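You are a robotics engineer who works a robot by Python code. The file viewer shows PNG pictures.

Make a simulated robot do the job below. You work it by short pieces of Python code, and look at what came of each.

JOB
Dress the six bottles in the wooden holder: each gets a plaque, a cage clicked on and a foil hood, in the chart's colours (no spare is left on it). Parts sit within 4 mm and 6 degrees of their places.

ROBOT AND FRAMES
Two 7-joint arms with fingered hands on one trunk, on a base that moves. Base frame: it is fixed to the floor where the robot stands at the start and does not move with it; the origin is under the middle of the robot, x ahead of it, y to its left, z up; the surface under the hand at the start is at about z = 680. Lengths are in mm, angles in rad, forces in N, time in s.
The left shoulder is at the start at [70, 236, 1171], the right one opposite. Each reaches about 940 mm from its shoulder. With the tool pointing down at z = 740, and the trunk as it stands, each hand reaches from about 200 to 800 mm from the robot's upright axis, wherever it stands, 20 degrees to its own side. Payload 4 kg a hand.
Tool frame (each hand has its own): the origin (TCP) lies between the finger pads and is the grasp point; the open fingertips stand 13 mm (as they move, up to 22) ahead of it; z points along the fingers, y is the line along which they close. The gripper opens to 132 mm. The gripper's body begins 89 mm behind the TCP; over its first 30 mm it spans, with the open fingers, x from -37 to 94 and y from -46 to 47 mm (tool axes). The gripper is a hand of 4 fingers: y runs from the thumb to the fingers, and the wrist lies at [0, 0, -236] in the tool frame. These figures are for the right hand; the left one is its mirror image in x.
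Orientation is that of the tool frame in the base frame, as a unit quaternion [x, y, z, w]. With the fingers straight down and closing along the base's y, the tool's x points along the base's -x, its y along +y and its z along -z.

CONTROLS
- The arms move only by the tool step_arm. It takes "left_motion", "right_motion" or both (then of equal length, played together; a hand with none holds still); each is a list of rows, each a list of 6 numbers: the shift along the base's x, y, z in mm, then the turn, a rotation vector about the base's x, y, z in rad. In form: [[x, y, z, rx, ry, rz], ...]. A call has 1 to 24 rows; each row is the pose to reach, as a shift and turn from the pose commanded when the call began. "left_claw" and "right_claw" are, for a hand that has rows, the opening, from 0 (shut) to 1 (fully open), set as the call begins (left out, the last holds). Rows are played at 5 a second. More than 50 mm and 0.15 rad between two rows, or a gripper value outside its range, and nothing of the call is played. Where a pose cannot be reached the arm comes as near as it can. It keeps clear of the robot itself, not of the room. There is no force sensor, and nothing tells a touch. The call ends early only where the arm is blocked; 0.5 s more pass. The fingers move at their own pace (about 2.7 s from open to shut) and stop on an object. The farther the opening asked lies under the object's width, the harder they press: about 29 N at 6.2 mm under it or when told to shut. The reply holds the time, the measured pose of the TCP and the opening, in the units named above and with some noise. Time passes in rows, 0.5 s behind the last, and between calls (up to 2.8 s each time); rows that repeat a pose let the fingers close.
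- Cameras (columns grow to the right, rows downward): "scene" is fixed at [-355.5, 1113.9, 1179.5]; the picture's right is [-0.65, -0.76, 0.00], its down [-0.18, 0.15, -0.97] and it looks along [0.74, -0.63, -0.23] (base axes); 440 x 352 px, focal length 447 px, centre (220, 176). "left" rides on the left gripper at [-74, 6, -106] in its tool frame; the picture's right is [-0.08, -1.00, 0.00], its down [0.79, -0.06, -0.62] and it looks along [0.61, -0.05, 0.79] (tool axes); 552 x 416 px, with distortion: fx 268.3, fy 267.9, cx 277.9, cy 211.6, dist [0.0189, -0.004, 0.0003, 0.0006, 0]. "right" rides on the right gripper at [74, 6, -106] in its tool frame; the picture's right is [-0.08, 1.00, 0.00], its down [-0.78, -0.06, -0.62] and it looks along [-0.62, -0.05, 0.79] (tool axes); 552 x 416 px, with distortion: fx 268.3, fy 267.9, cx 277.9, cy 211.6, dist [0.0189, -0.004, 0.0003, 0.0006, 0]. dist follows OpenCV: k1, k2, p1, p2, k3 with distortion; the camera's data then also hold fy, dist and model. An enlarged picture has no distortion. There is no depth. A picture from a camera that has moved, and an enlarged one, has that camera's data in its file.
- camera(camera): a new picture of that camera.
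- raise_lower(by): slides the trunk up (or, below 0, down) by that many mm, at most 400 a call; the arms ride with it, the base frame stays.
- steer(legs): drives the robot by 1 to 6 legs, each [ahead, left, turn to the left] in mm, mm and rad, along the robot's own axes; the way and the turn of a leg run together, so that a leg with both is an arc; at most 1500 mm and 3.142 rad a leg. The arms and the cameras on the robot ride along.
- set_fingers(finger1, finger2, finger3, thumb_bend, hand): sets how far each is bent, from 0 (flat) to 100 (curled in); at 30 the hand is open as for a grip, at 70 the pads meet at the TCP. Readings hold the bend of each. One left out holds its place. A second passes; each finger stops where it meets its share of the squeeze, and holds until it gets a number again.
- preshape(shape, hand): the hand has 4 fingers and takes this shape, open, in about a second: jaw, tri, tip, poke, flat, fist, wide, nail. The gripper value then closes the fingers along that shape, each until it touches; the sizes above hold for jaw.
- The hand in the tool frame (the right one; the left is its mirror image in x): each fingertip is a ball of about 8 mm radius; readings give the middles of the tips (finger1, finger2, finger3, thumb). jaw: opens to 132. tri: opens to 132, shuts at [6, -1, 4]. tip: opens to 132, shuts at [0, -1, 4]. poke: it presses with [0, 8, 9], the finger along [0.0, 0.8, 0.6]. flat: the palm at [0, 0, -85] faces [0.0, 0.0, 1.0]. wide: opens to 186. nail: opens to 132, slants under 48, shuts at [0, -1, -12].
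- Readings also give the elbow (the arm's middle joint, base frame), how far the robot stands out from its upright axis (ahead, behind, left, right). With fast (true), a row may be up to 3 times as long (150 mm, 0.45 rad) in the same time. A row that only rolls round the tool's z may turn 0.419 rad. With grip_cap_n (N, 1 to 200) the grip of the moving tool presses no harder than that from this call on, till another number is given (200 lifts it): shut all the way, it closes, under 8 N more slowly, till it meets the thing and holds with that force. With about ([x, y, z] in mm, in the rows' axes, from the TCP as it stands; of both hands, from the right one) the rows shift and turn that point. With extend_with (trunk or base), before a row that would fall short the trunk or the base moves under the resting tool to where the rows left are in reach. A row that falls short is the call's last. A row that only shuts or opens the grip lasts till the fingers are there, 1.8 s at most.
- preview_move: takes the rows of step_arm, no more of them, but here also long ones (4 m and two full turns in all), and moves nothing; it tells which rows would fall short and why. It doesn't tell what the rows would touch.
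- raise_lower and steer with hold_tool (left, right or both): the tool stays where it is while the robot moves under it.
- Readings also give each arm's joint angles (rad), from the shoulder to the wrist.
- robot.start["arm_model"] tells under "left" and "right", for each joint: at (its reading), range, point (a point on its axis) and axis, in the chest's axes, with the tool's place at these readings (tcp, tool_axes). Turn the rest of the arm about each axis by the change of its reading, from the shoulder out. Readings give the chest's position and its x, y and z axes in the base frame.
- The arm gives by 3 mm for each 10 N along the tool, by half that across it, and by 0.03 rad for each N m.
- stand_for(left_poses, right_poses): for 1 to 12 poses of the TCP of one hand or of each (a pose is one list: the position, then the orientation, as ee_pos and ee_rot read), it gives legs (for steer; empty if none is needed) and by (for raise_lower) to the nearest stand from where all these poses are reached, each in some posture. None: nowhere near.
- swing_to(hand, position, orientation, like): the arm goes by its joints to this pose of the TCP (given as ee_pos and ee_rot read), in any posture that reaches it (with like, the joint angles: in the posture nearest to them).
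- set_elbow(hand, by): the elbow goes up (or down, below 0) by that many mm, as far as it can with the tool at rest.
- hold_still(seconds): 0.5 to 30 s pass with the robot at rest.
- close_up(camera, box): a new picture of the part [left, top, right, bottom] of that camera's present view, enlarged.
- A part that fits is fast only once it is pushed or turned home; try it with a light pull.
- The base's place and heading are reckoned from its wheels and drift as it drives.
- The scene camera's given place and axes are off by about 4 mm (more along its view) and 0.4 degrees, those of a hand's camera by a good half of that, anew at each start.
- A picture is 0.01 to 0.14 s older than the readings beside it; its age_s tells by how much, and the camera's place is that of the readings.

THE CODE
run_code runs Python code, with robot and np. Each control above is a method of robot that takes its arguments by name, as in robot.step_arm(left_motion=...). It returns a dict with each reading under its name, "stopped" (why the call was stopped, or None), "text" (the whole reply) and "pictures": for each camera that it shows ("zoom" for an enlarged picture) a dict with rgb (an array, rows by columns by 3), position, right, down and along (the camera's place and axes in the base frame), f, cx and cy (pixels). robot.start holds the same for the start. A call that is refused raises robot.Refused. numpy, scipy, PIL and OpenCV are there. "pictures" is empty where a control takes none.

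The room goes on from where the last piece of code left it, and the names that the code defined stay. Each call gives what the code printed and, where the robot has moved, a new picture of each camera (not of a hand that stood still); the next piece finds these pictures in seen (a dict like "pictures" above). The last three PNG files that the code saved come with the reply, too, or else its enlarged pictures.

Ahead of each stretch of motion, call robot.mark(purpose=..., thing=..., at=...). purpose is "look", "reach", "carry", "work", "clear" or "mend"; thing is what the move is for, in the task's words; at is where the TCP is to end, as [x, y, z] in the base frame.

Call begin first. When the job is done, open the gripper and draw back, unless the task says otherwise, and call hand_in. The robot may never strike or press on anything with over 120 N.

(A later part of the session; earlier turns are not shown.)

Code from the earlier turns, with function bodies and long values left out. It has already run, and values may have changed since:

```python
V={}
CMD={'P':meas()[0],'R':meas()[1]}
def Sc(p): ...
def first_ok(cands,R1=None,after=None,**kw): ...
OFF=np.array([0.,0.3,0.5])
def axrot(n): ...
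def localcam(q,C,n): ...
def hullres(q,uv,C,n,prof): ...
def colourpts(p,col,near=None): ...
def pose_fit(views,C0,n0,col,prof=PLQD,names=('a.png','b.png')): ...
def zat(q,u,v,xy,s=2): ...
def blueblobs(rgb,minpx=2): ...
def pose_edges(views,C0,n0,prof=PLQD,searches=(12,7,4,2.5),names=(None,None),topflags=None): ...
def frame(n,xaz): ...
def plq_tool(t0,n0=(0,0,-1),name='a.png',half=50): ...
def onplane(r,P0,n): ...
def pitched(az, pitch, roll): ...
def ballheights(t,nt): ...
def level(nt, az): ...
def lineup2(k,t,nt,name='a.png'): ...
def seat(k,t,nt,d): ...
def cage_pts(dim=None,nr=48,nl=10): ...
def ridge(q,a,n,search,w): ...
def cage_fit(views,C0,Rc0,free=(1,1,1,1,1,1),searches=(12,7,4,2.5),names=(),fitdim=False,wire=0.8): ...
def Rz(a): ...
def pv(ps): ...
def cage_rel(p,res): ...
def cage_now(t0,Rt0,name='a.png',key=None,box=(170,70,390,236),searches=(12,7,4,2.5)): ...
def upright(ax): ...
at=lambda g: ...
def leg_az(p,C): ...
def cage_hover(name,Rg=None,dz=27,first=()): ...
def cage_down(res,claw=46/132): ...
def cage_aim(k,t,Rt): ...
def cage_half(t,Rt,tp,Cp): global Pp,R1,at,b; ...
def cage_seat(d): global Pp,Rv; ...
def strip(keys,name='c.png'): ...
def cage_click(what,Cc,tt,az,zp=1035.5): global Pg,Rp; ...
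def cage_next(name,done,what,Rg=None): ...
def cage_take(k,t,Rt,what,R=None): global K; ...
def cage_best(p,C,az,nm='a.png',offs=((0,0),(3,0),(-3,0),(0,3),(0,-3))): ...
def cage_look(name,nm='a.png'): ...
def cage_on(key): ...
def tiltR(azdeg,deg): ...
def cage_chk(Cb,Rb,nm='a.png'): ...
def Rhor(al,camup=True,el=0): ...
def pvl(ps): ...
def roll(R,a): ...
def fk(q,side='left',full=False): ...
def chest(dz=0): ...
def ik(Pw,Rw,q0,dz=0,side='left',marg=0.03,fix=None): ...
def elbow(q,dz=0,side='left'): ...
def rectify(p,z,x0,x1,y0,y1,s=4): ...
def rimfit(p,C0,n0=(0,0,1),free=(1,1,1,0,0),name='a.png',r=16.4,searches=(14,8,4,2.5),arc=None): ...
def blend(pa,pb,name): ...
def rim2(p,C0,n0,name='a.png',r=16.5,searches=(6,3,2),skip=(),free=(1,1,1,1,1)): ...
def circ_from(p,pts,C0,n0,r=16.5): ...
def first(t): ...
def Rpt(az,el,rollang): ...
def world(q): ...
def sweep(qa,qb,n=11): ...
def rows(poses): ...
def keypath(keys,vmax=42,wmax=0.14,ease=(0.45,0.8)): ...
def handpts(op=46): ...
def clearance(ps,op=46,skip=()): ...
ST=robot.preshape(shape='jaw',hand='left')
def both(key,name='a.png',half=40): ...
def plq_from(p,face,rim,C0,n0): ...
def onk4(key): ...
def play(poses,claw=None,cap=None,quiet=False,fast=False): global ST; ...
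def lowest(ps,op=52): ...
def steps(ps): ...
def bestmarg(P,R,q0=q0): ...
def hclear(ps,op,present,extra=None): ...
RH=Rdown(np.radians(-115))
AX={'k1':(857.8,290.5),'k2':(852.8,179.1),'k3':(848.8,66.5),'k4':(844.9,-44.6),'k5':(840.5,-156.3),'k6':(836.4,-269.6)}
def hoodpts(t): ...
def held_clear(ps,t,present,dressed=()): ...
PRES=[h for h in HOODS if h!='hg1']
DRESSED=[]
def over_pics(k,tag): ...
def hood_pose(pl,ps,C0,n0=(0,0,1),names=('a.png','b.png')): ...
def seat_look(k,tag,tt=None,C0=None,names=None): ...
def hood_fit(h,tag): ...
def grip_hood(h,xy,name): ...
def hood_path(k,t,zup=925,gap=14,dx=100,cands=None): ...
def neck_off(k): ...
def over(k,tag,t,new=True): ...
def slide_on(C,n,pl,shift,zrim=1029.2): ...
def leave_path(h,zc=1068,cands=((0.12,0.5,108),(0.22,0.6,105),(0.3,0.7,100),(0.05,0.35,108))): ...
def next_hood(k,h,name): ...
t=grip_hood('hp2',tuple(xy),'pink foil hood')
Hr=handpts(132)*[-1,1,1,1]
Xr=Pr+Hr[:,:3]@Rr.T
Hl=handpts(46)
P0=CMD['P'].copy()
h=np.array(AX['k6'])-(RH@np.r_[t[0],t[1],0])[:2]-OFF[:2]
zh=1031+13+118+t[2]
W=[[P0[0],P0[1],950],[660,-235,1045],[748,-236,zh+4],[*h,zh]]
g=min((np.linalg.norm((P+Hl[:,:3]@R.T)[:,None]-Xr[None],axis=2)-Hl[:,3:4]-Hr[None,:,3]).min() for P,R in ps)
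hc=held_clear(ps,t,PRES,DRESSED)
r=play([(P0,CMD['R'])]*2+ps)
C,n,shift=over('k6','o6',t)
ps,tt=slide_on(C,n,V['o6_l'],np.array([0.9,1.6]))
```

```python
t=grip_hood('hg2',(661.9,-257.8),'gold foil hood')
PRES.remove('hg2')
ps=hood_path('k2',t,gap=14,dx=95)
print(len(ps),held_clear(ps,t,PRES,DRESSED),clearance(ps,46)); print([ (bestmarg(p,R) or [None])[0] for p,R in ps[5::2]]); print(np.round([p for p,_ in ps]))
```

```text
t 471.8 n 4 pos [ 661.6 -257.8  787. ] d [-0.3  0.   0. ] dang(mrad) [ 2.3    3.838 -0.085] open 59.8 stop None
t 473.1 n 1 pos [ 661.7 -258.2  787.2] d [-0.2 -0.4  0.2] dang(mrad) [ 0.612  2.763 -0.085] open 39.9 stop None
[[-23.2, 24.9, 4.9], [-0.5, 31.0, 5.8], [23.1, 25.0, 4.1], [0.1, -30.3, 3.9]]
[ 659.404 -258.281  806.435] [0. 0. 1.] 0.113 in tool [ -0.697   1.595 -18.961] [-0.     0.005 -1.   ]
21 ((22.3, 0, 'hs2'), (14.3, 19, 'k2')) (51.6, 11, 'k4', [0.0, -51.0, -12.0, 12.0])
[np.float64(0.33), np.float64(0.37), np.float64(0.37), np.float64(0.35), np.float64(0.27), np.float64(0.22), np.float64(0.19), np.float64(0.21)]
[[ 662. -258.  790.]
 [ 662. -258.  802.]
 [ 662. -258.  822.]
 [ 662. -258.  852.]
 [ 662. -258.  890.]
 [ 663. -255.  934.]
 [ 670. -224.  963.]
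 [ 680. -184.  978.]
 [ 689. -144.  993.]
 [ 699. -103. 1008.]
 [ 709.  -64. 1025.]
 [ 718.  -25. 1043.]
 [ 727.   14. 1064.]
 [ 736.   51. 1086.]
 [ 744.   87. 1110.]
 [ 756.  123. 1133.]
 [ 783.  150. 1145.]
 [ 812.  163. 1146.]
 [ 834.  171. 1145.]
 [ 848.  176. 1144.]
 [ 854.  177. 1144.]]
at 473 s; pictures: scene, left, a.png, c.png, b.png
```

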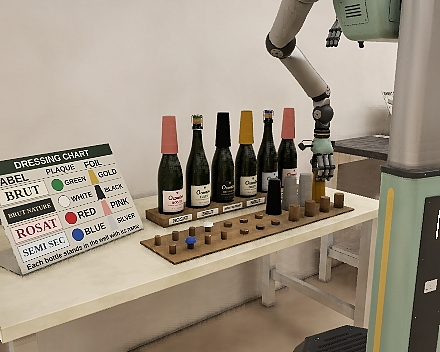

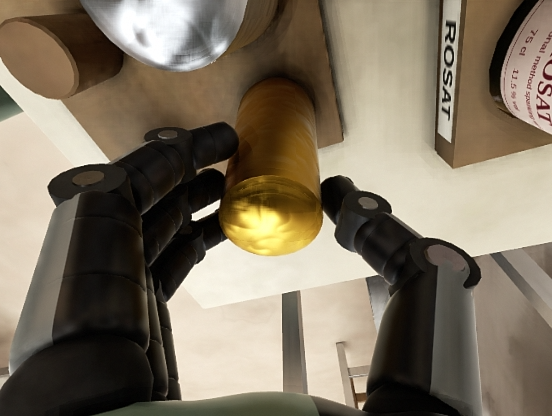

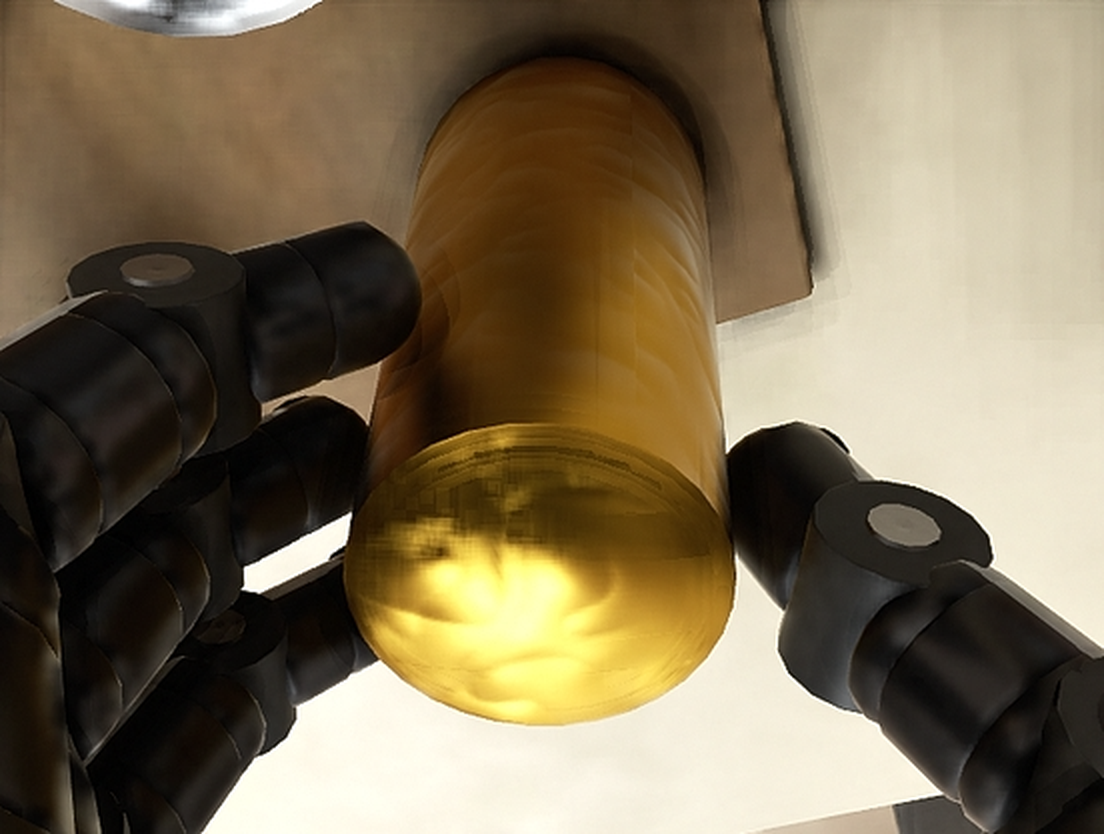

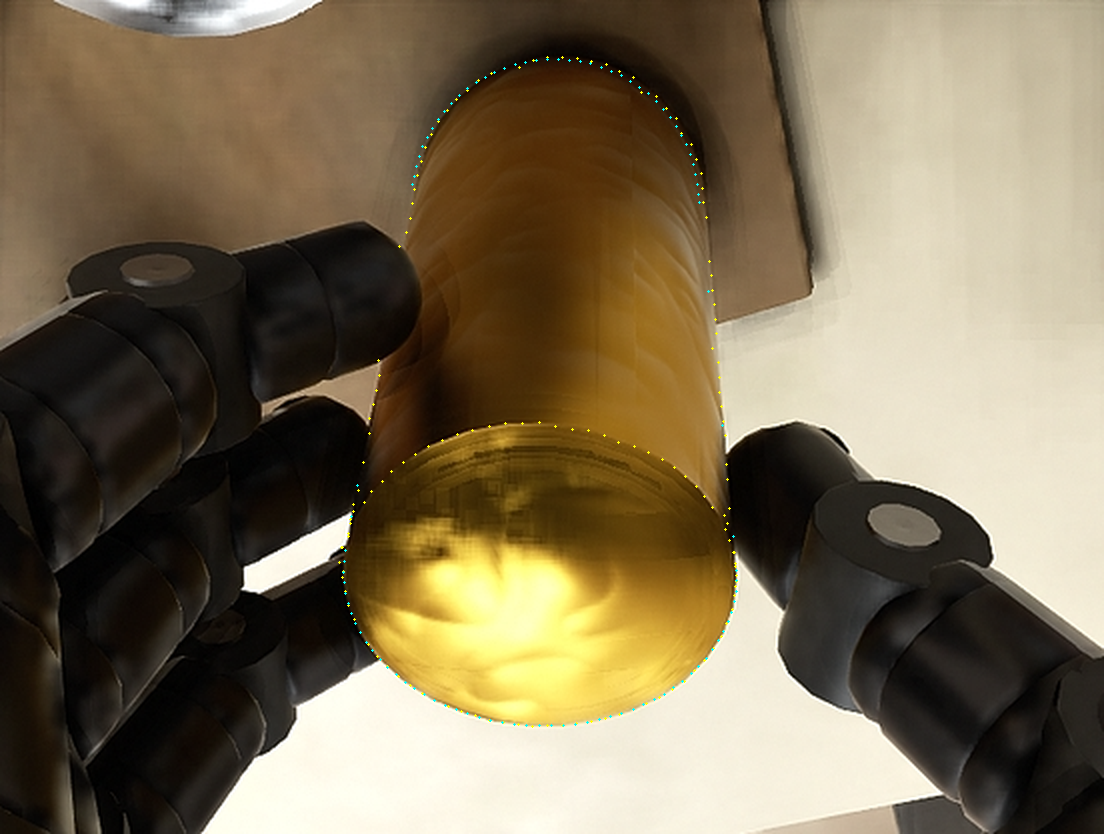

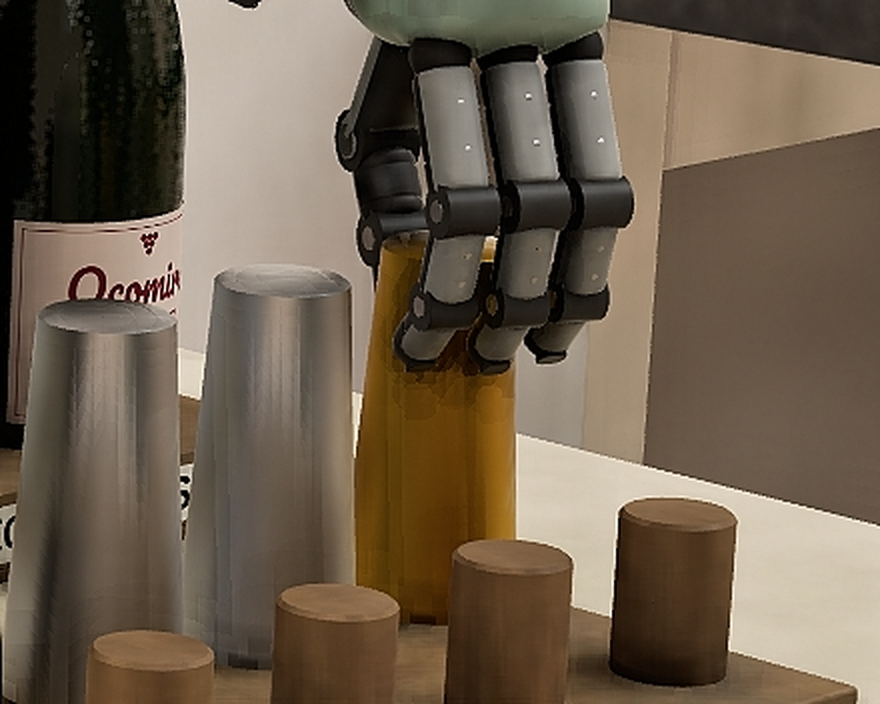

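```python
robot.mark(purpose='carry',thing='gold foil hood',at=[*AX['k2'],1012])
r=play(ps); print(r['left_joint angles'],ST['left_fingertips'])
C,n,shift=over('k2','o2',t)
```

```text
t 478.3 n 21 pos [ 855.4  176.3 1141.9] d [ 1.449 -1.194 -2.139] dang(mrad) [ 1.075 -1.687  1.602] open 39.4 stop None
[2.014, 1.114, -2.129, 1.852, -1.367, 0.134, -1.059] [[-23.2, 24.9, 4.9], [-0.5, 31.0, 5.8], [23.1, 25.0, 4.1], [0.3, -29.1, 3.2]]
top [ 854.273  176.9   1161.629] axis [-0.025 -0.     1.   ] scene offs [-0.32  -0.413] 0.065 mouth [ 857.202  176.925 1043.665] in tool [ -0.801   1.961 -18.897] [ 0.01   0.021 -1.   ] tool [ 855.756  175.352 1142.735] [ 853.951  177.494 1144.039]
top off the axis: sideways scene 0.58 hand 0.85 commanded -0.02 | tool y: hand -2.26 commanded 0.37 -> shift [-0.444  0.671]
at 478 s; pictures: scene, left, a.png, b.png
```

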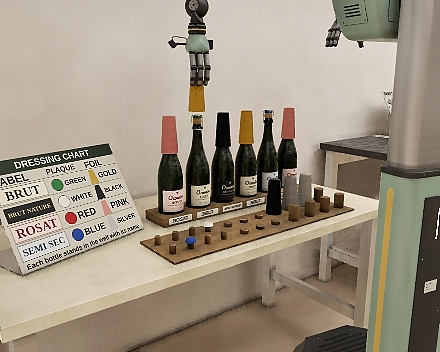

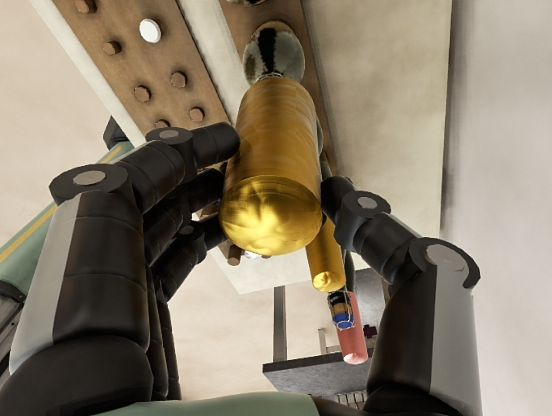

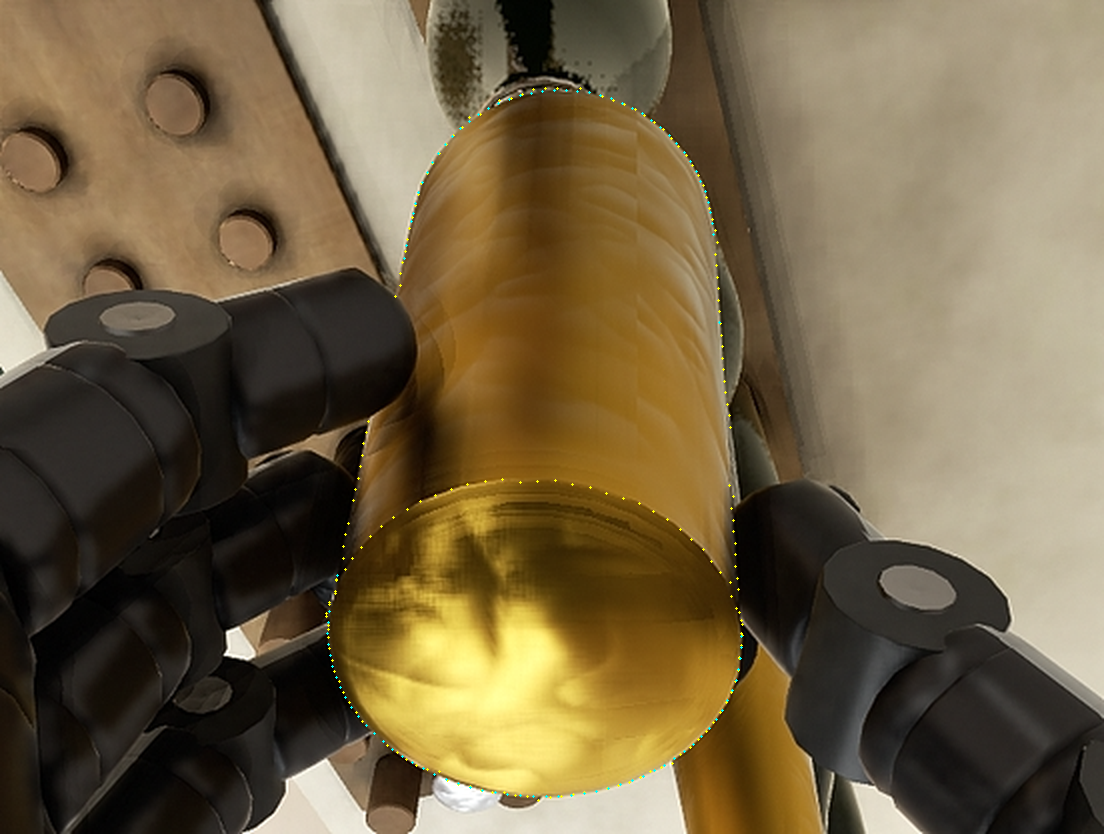

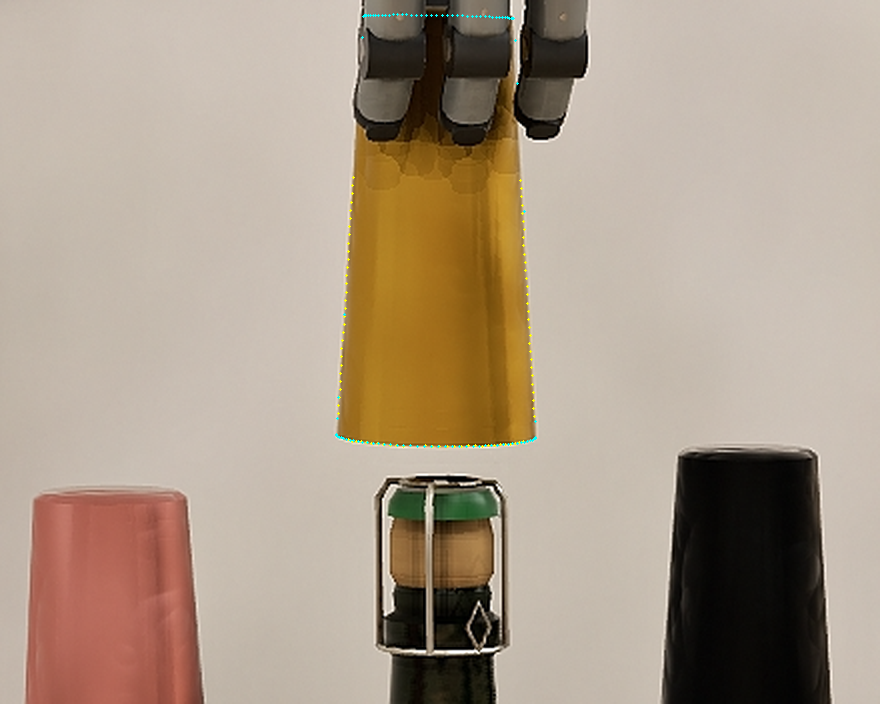

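```python
ps,tt=slide_on(C,n,V['o2_l'],np.array([-0.8,0.9]))
play(ps); print(ST['left_fingertips'])
seat_look('k2','t2',tt);
```

```text
t 480.7 n 11 pos [ 852.2  178.5 1011.5] d [-0.482  0.11   1.197] dang(mrad) [ 1.272 -0.424 -0.101] open 39.3 stop None
[[-22.8, 23.2, 5.0], [-0.5, 31.0, 5.8], [23.1, 25.0, 4.1], [0.3, -29.1, 3.2]]
top [ 851.045  178.889 1030.405] axis [ 0.001 -0.011  1.   ] scene offs [0.317 2.091] scene z 1032.5 res 0.059 in tool [ -0.557   1.687 -19.126] [ 0.02   0.017 -1.   ]
at 481 s; pictures: scene, left, a.png, b.png
```

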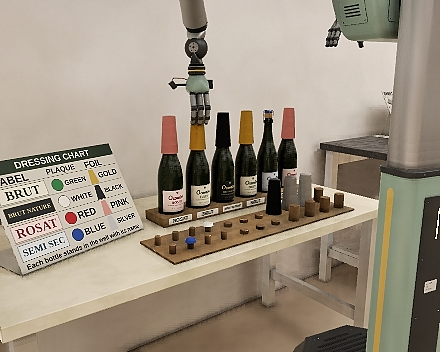

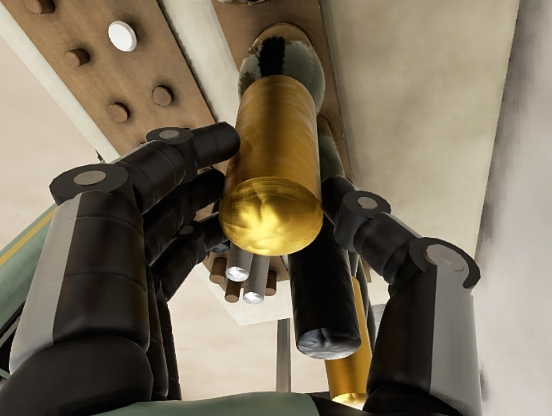

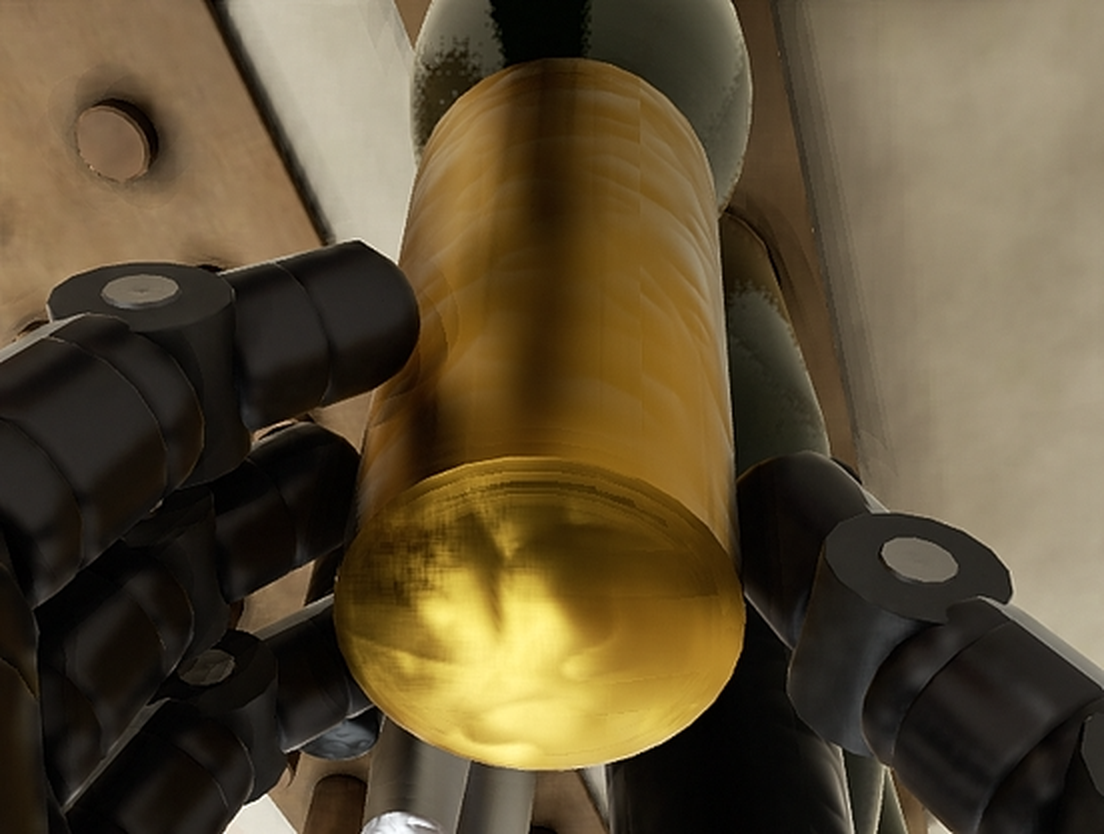

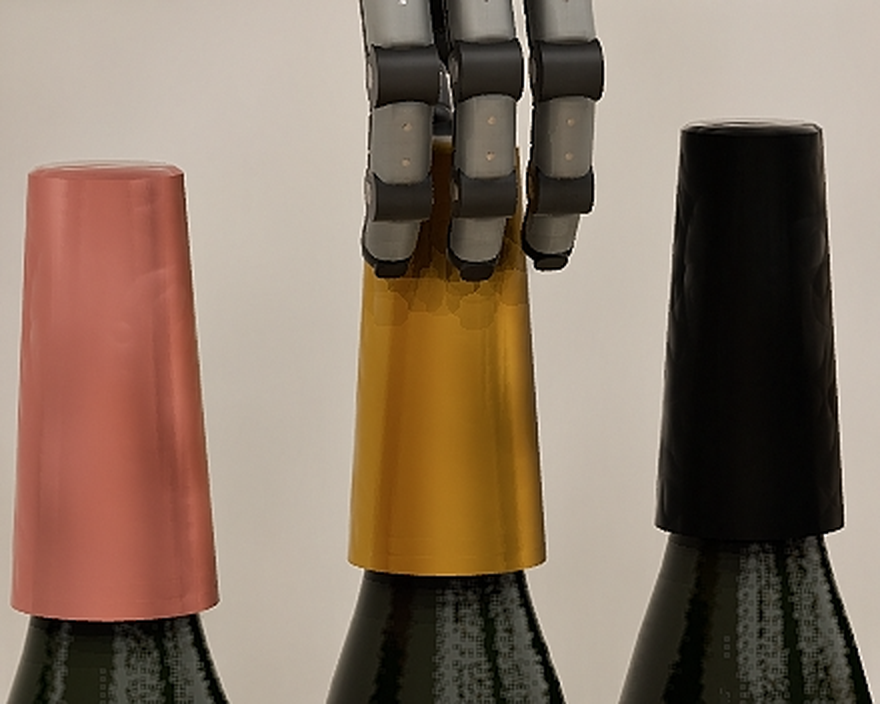

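```python
DRESSED.append('k2')
xy=next_hood('k2','hs2','silver foil hood')
```

```text
(0.12, 0.5, 108) margin 0.26 clear 27.1 True 26.0
t 482.1 n 1 pos [ 852.4  177.8 1010.6] d [-0.282 -0.59   0.297] dang(mrad) [ 1.272 -0.424 -0.101] open 60.1 stop None
[[-23.5, 37.3, 5.6], [-0.5, 38.9, 4.5], [22.9, 36.8, 4.4], [-0.5, -40.1, 3.3]]
t 486.4 n 16 pos [ 665.6 -178.4  828.6] d [ 1.553 -0.716 -1.4  ] dang(mrad) [4.448 0.462 1.602] open 59.9 stop None
hs2 [ 663.336 -177.86   805.3  ] 0.117 in tool [-0.741  0.939 23.648] tool [ 663.903 -179.024  828.943] cmd [ 664.047 -177.684  830.   ]
grasp at [ 664.732 -177.867]
at 486 s; pictures: scene, left, b.png, a.png
```

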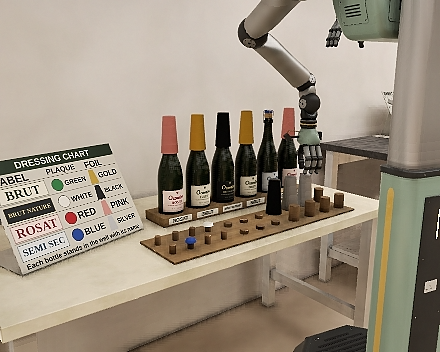

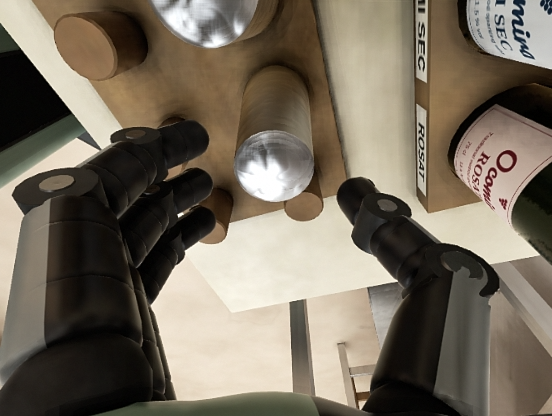

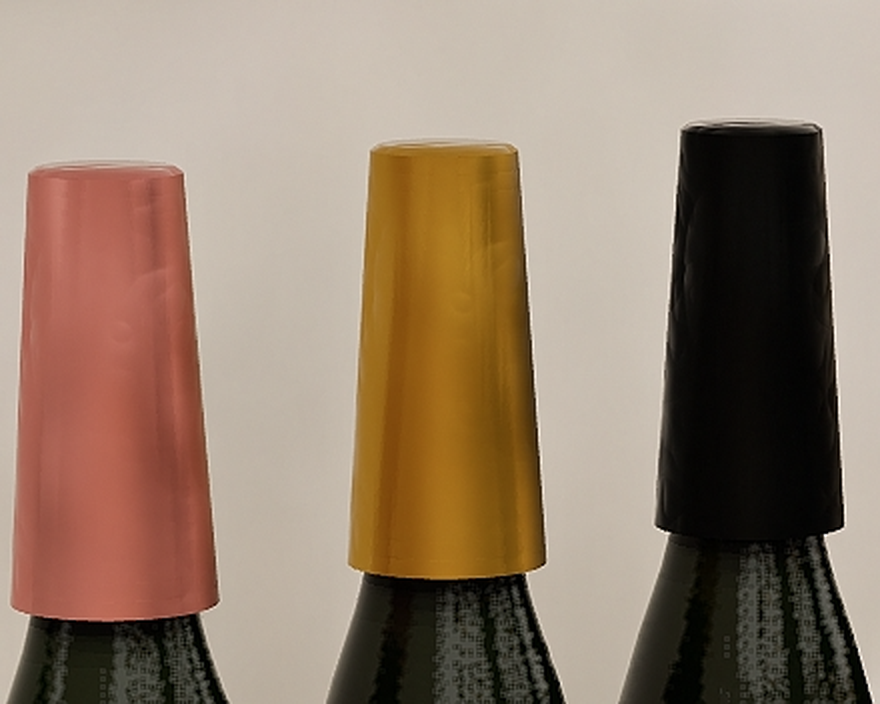

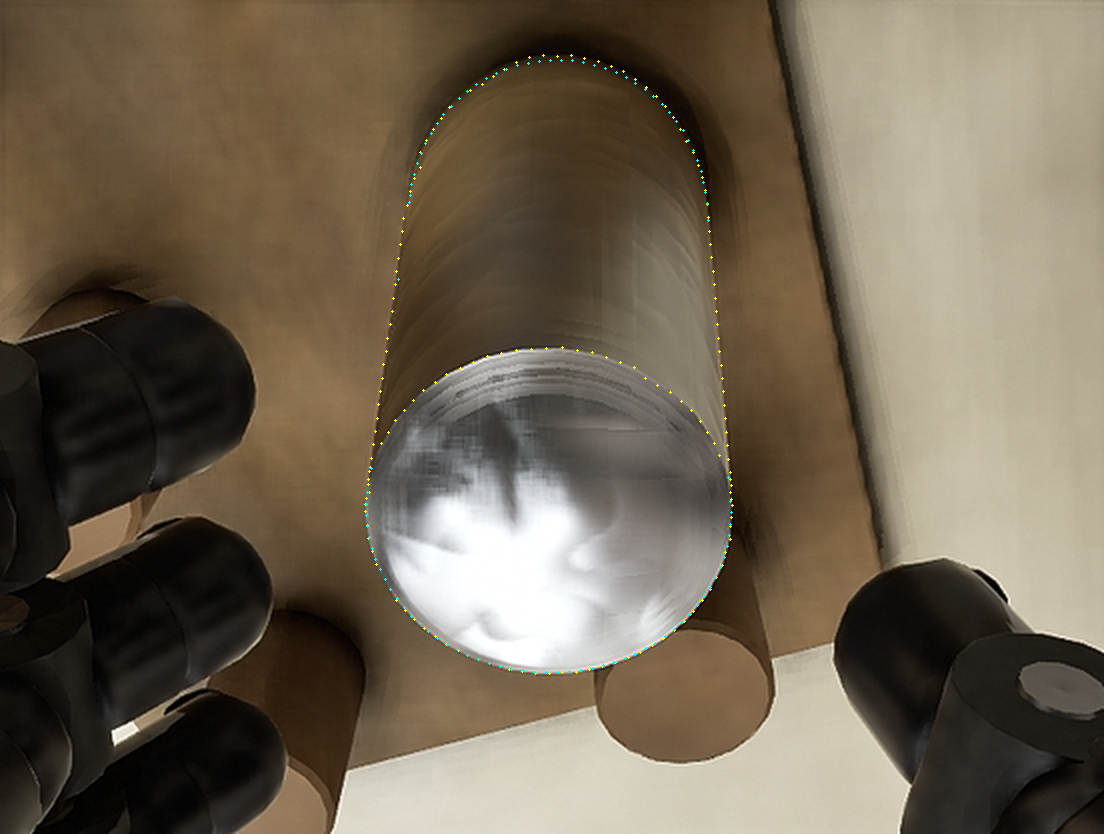

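```python
t=grip_hood('hs2',(664.5,-177.9),'silver foil hood')
PRES.remove('hs2')
ps=hood_path('k5',t,gap=14,dx=100)
print(len(ps),held_clear(ps,t,PRES,DRESSED),clearance(ps,46)); print([ (bestmarg(p,R) or [None])[0] for p,R in ps[5::2]]); print(np.round([p for p,_ in ps]))
```

```text
t 487.5 n 4 pos [ 665.  -177.8  785.5] d [ 0.5  0.1 -1.5] dang(mrad) [ 1.075 -1.687  1.602] open 59.9 stop None
t 488.6 n 1 pos [ 665.3 -177.7  785.9] d [ 0.8  0.2 -1.1] dang(mrad) [ 2.149 -3.373  1.602] open 39.7 stop None
[[-23.1, 26.1, 5.0], [0.3, 31.0, 6.3], [23.7, 25.0, 5.4], [-0.3, -30.8, 4.5]]
[ 665.884 -179.566  806.069] [0. 0. 1.] 0.137 in tool [ -0.772  -0.046 -20.088] [-0.002 -0.001 -1.   ]
16 ((22.9, 0, 'hs1'), (14.3, 14, 'k5')) (61.0, 8, 'k5', [0.0, -51.0, -12.0, 12.0])
[np.float64(0.37), np.float64(0.37), np.float64(0.37), np.float64(0.37), np.float64(0.37), np.float64(0.37)]
[[ 664. -178.  790.]
 [ 664. -178.  801.]
 [ 664. -178.  820.]
 [ 664. -178.  848.]
 [ 664. -178.  885.]
 [ 665. -178.  926.]
 [ 674. -175.  967.]
 [ 693. -171. 1004.]
 [ 710. -167. 1042.]
 [ 723. -163. 1081.]
 [ 737. -160. 1120.]
 [ 768. -158. 1143.]
 [ 798. -158. 1145.]
 [ 821. -157. 1144.]
 [ 835. -157. 1143.]
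 [ 840. -157. 1143.]]
at 489 s; pictures: scene, left, a.png, c.png, b.png
```

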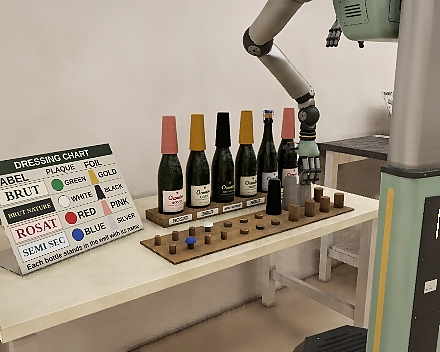

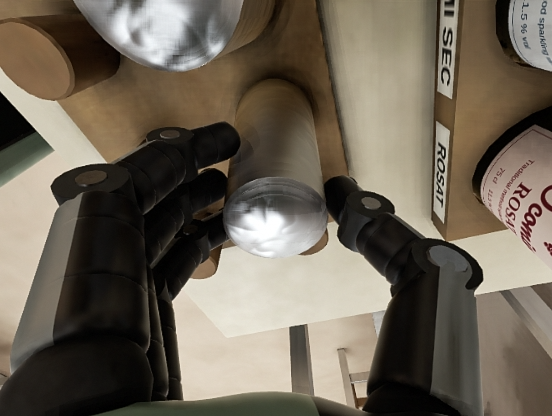

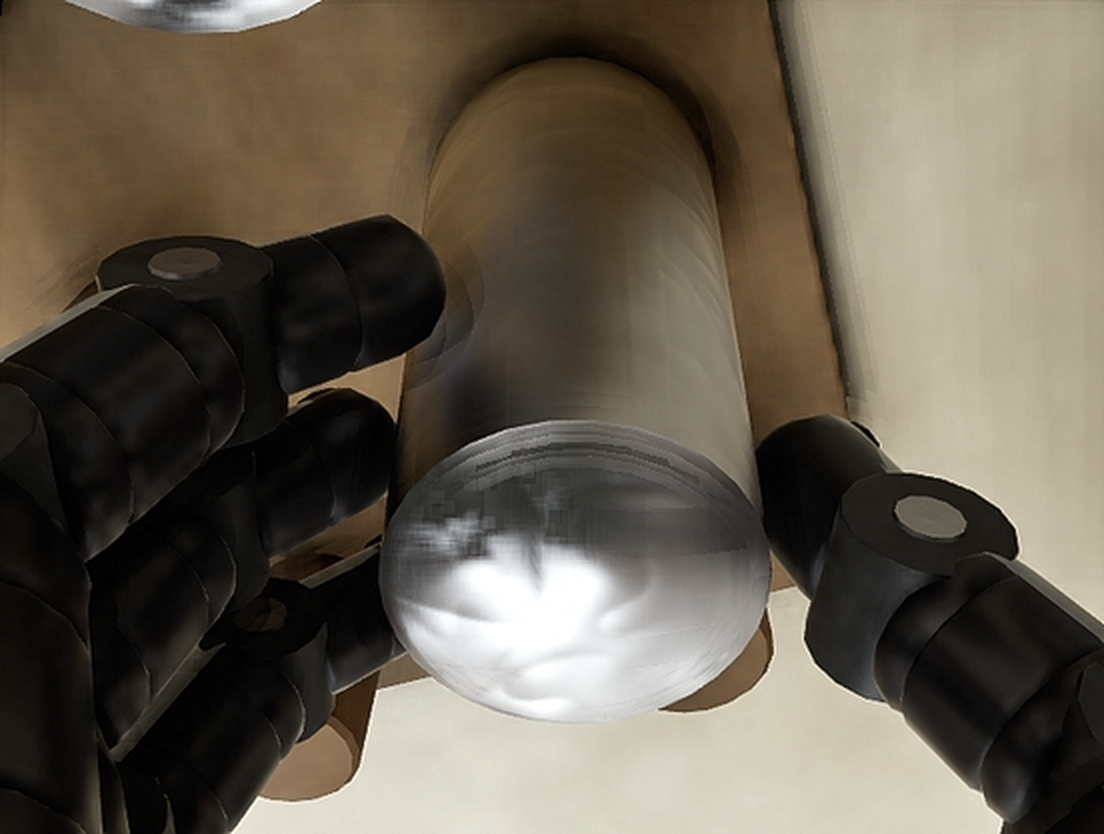

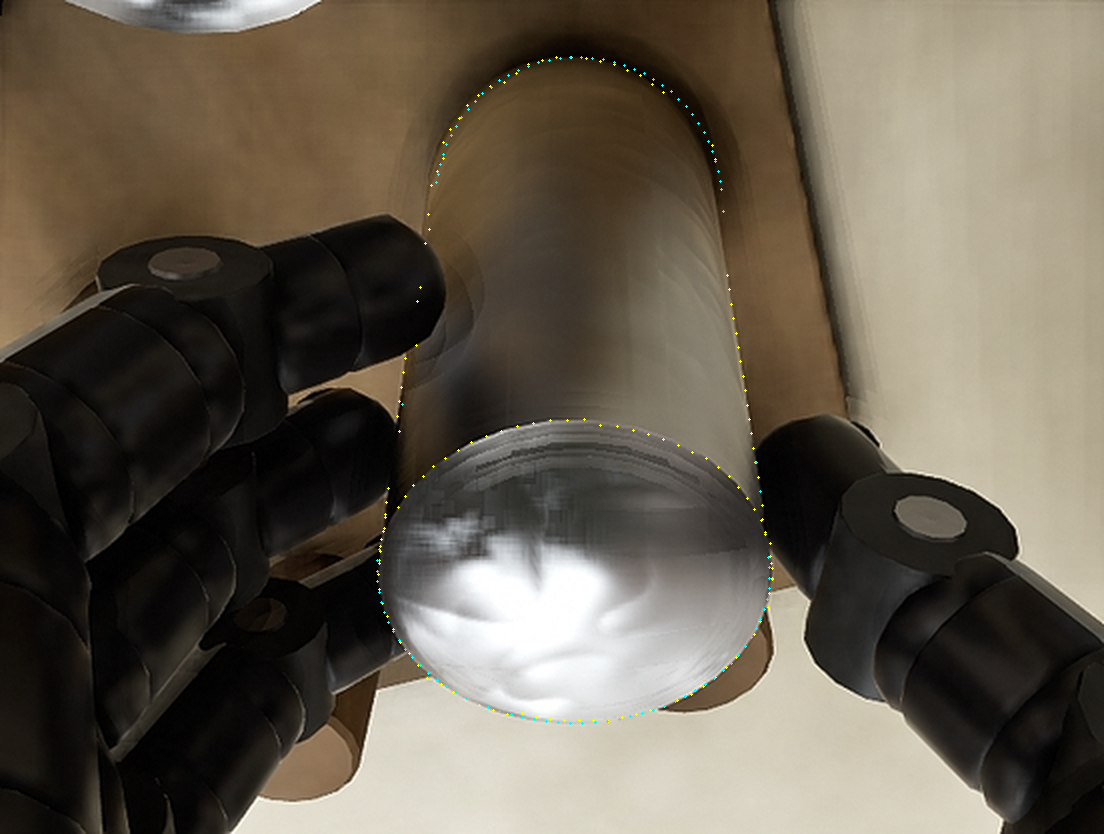

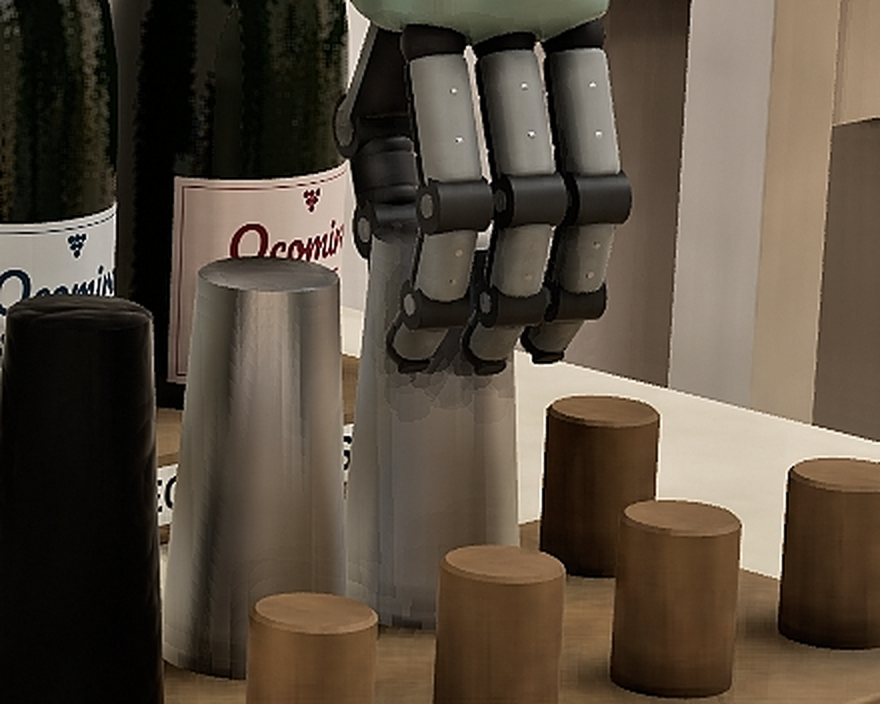

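```python
robot.mark(purpose='carry',thing='silver foil hood',at=[*AX['k5'],1012])
r=play([(CMD['P'].copy(),CMD['R'])]*2+ps); print(r['left_joint angles'],ST['left_fingertips'])
C,n,shift=over('k5','o5',t)
```

```text
t 492.9 n 18 pos [ 840.8 -157.5 1142.7] d [ 0.668 -0.22  -0.212] dang(mrad) [ 3.836 -2.299  1.602] open 38.1 stop None
[1.883, 0.276, -2.007, 1.595, -1.215, 0.286, -0.454] [[-22.7, 25.1, 5.3], [0.0, 31.3, 5.7], [23.1, 24.3, 4.1], [-0.8, -30.4, 3.7]]
top [ 839.24  -158.115 1162.484] axis [ 0.002 -0.005  1.   ] scene offs [ 0.584 -0.078] 0.074 mouth [ 839.034 -157.547 1044.486] in tool [ -0.751   1.158 -19.751] [-0.    -0.004 -1.   ] tool [ 840.007 -159.217 1142.731] [ 840.132 -157.28  1142.912]
top off the axis: sideways scene 2.27 hand 2.16 commanded 0.46 | tool y: hand 0.38 commanded 1.2 -> shift [1.165 0.434]
at 493 s; pictures: scene, left, a.png, b.png
```

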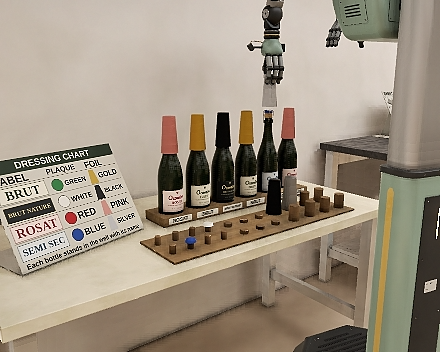

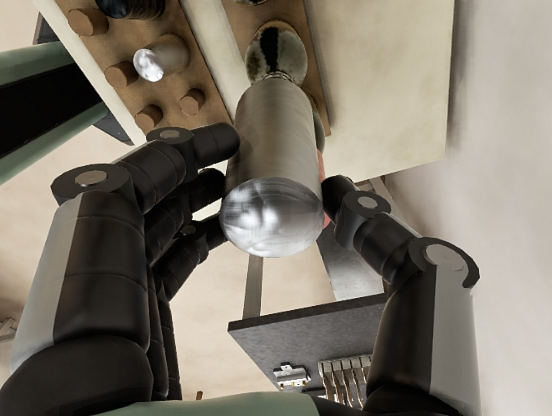

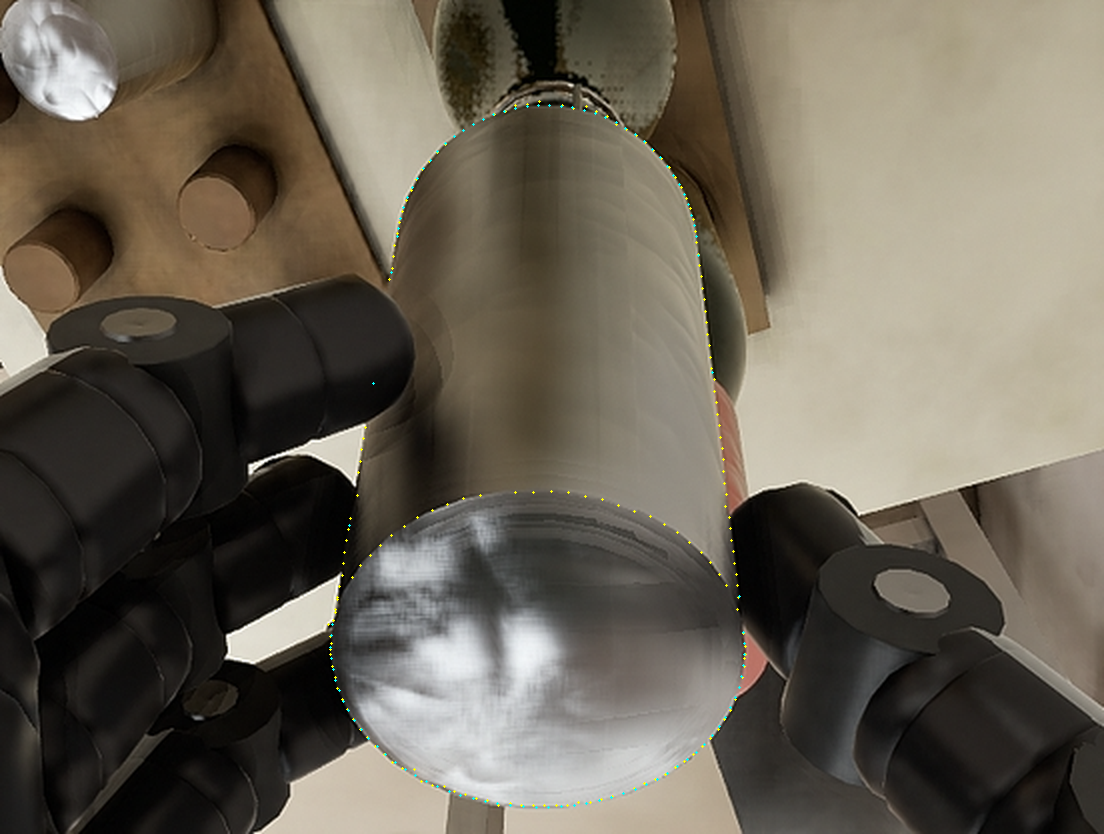

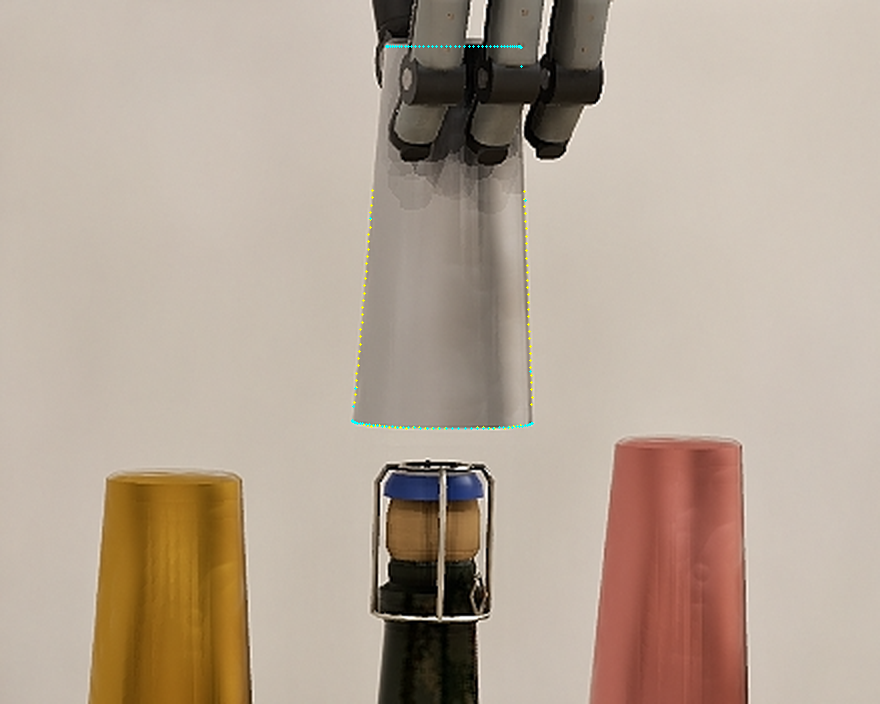

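```python
ps,tt=slide_on(C,n,V['o5_l'],np.array([1.4,0.8]))
play(ps); print(ST['left_fingertips'])
seat_look('k5','t5',tt);
```

```text
t 495.3 n 11 pos [ 841.2 -156.7 1010.5] d [-0.367 -0.125  1.051] dang(mrad) [ 2.509 -2.083  1.609] open 38.8 stop None
[[-22.7, 25.1, 5.3], [0.0, 31.3, 5.7], [23.1, 24.3, 4.1], [-0.8, -30.4, 3.7]]
top [ 840.839 -156.823 1031.899] axis [0.003 0.    1.   ] scene offs [ 0.07  -0.986] scene z 1030.91 res 0.071 in tool [ -0.807   0.779 -19.947] [-0.003 -0.008 -1.   ]
at 495 s; pictures: scene, left, a.png, b.png
```

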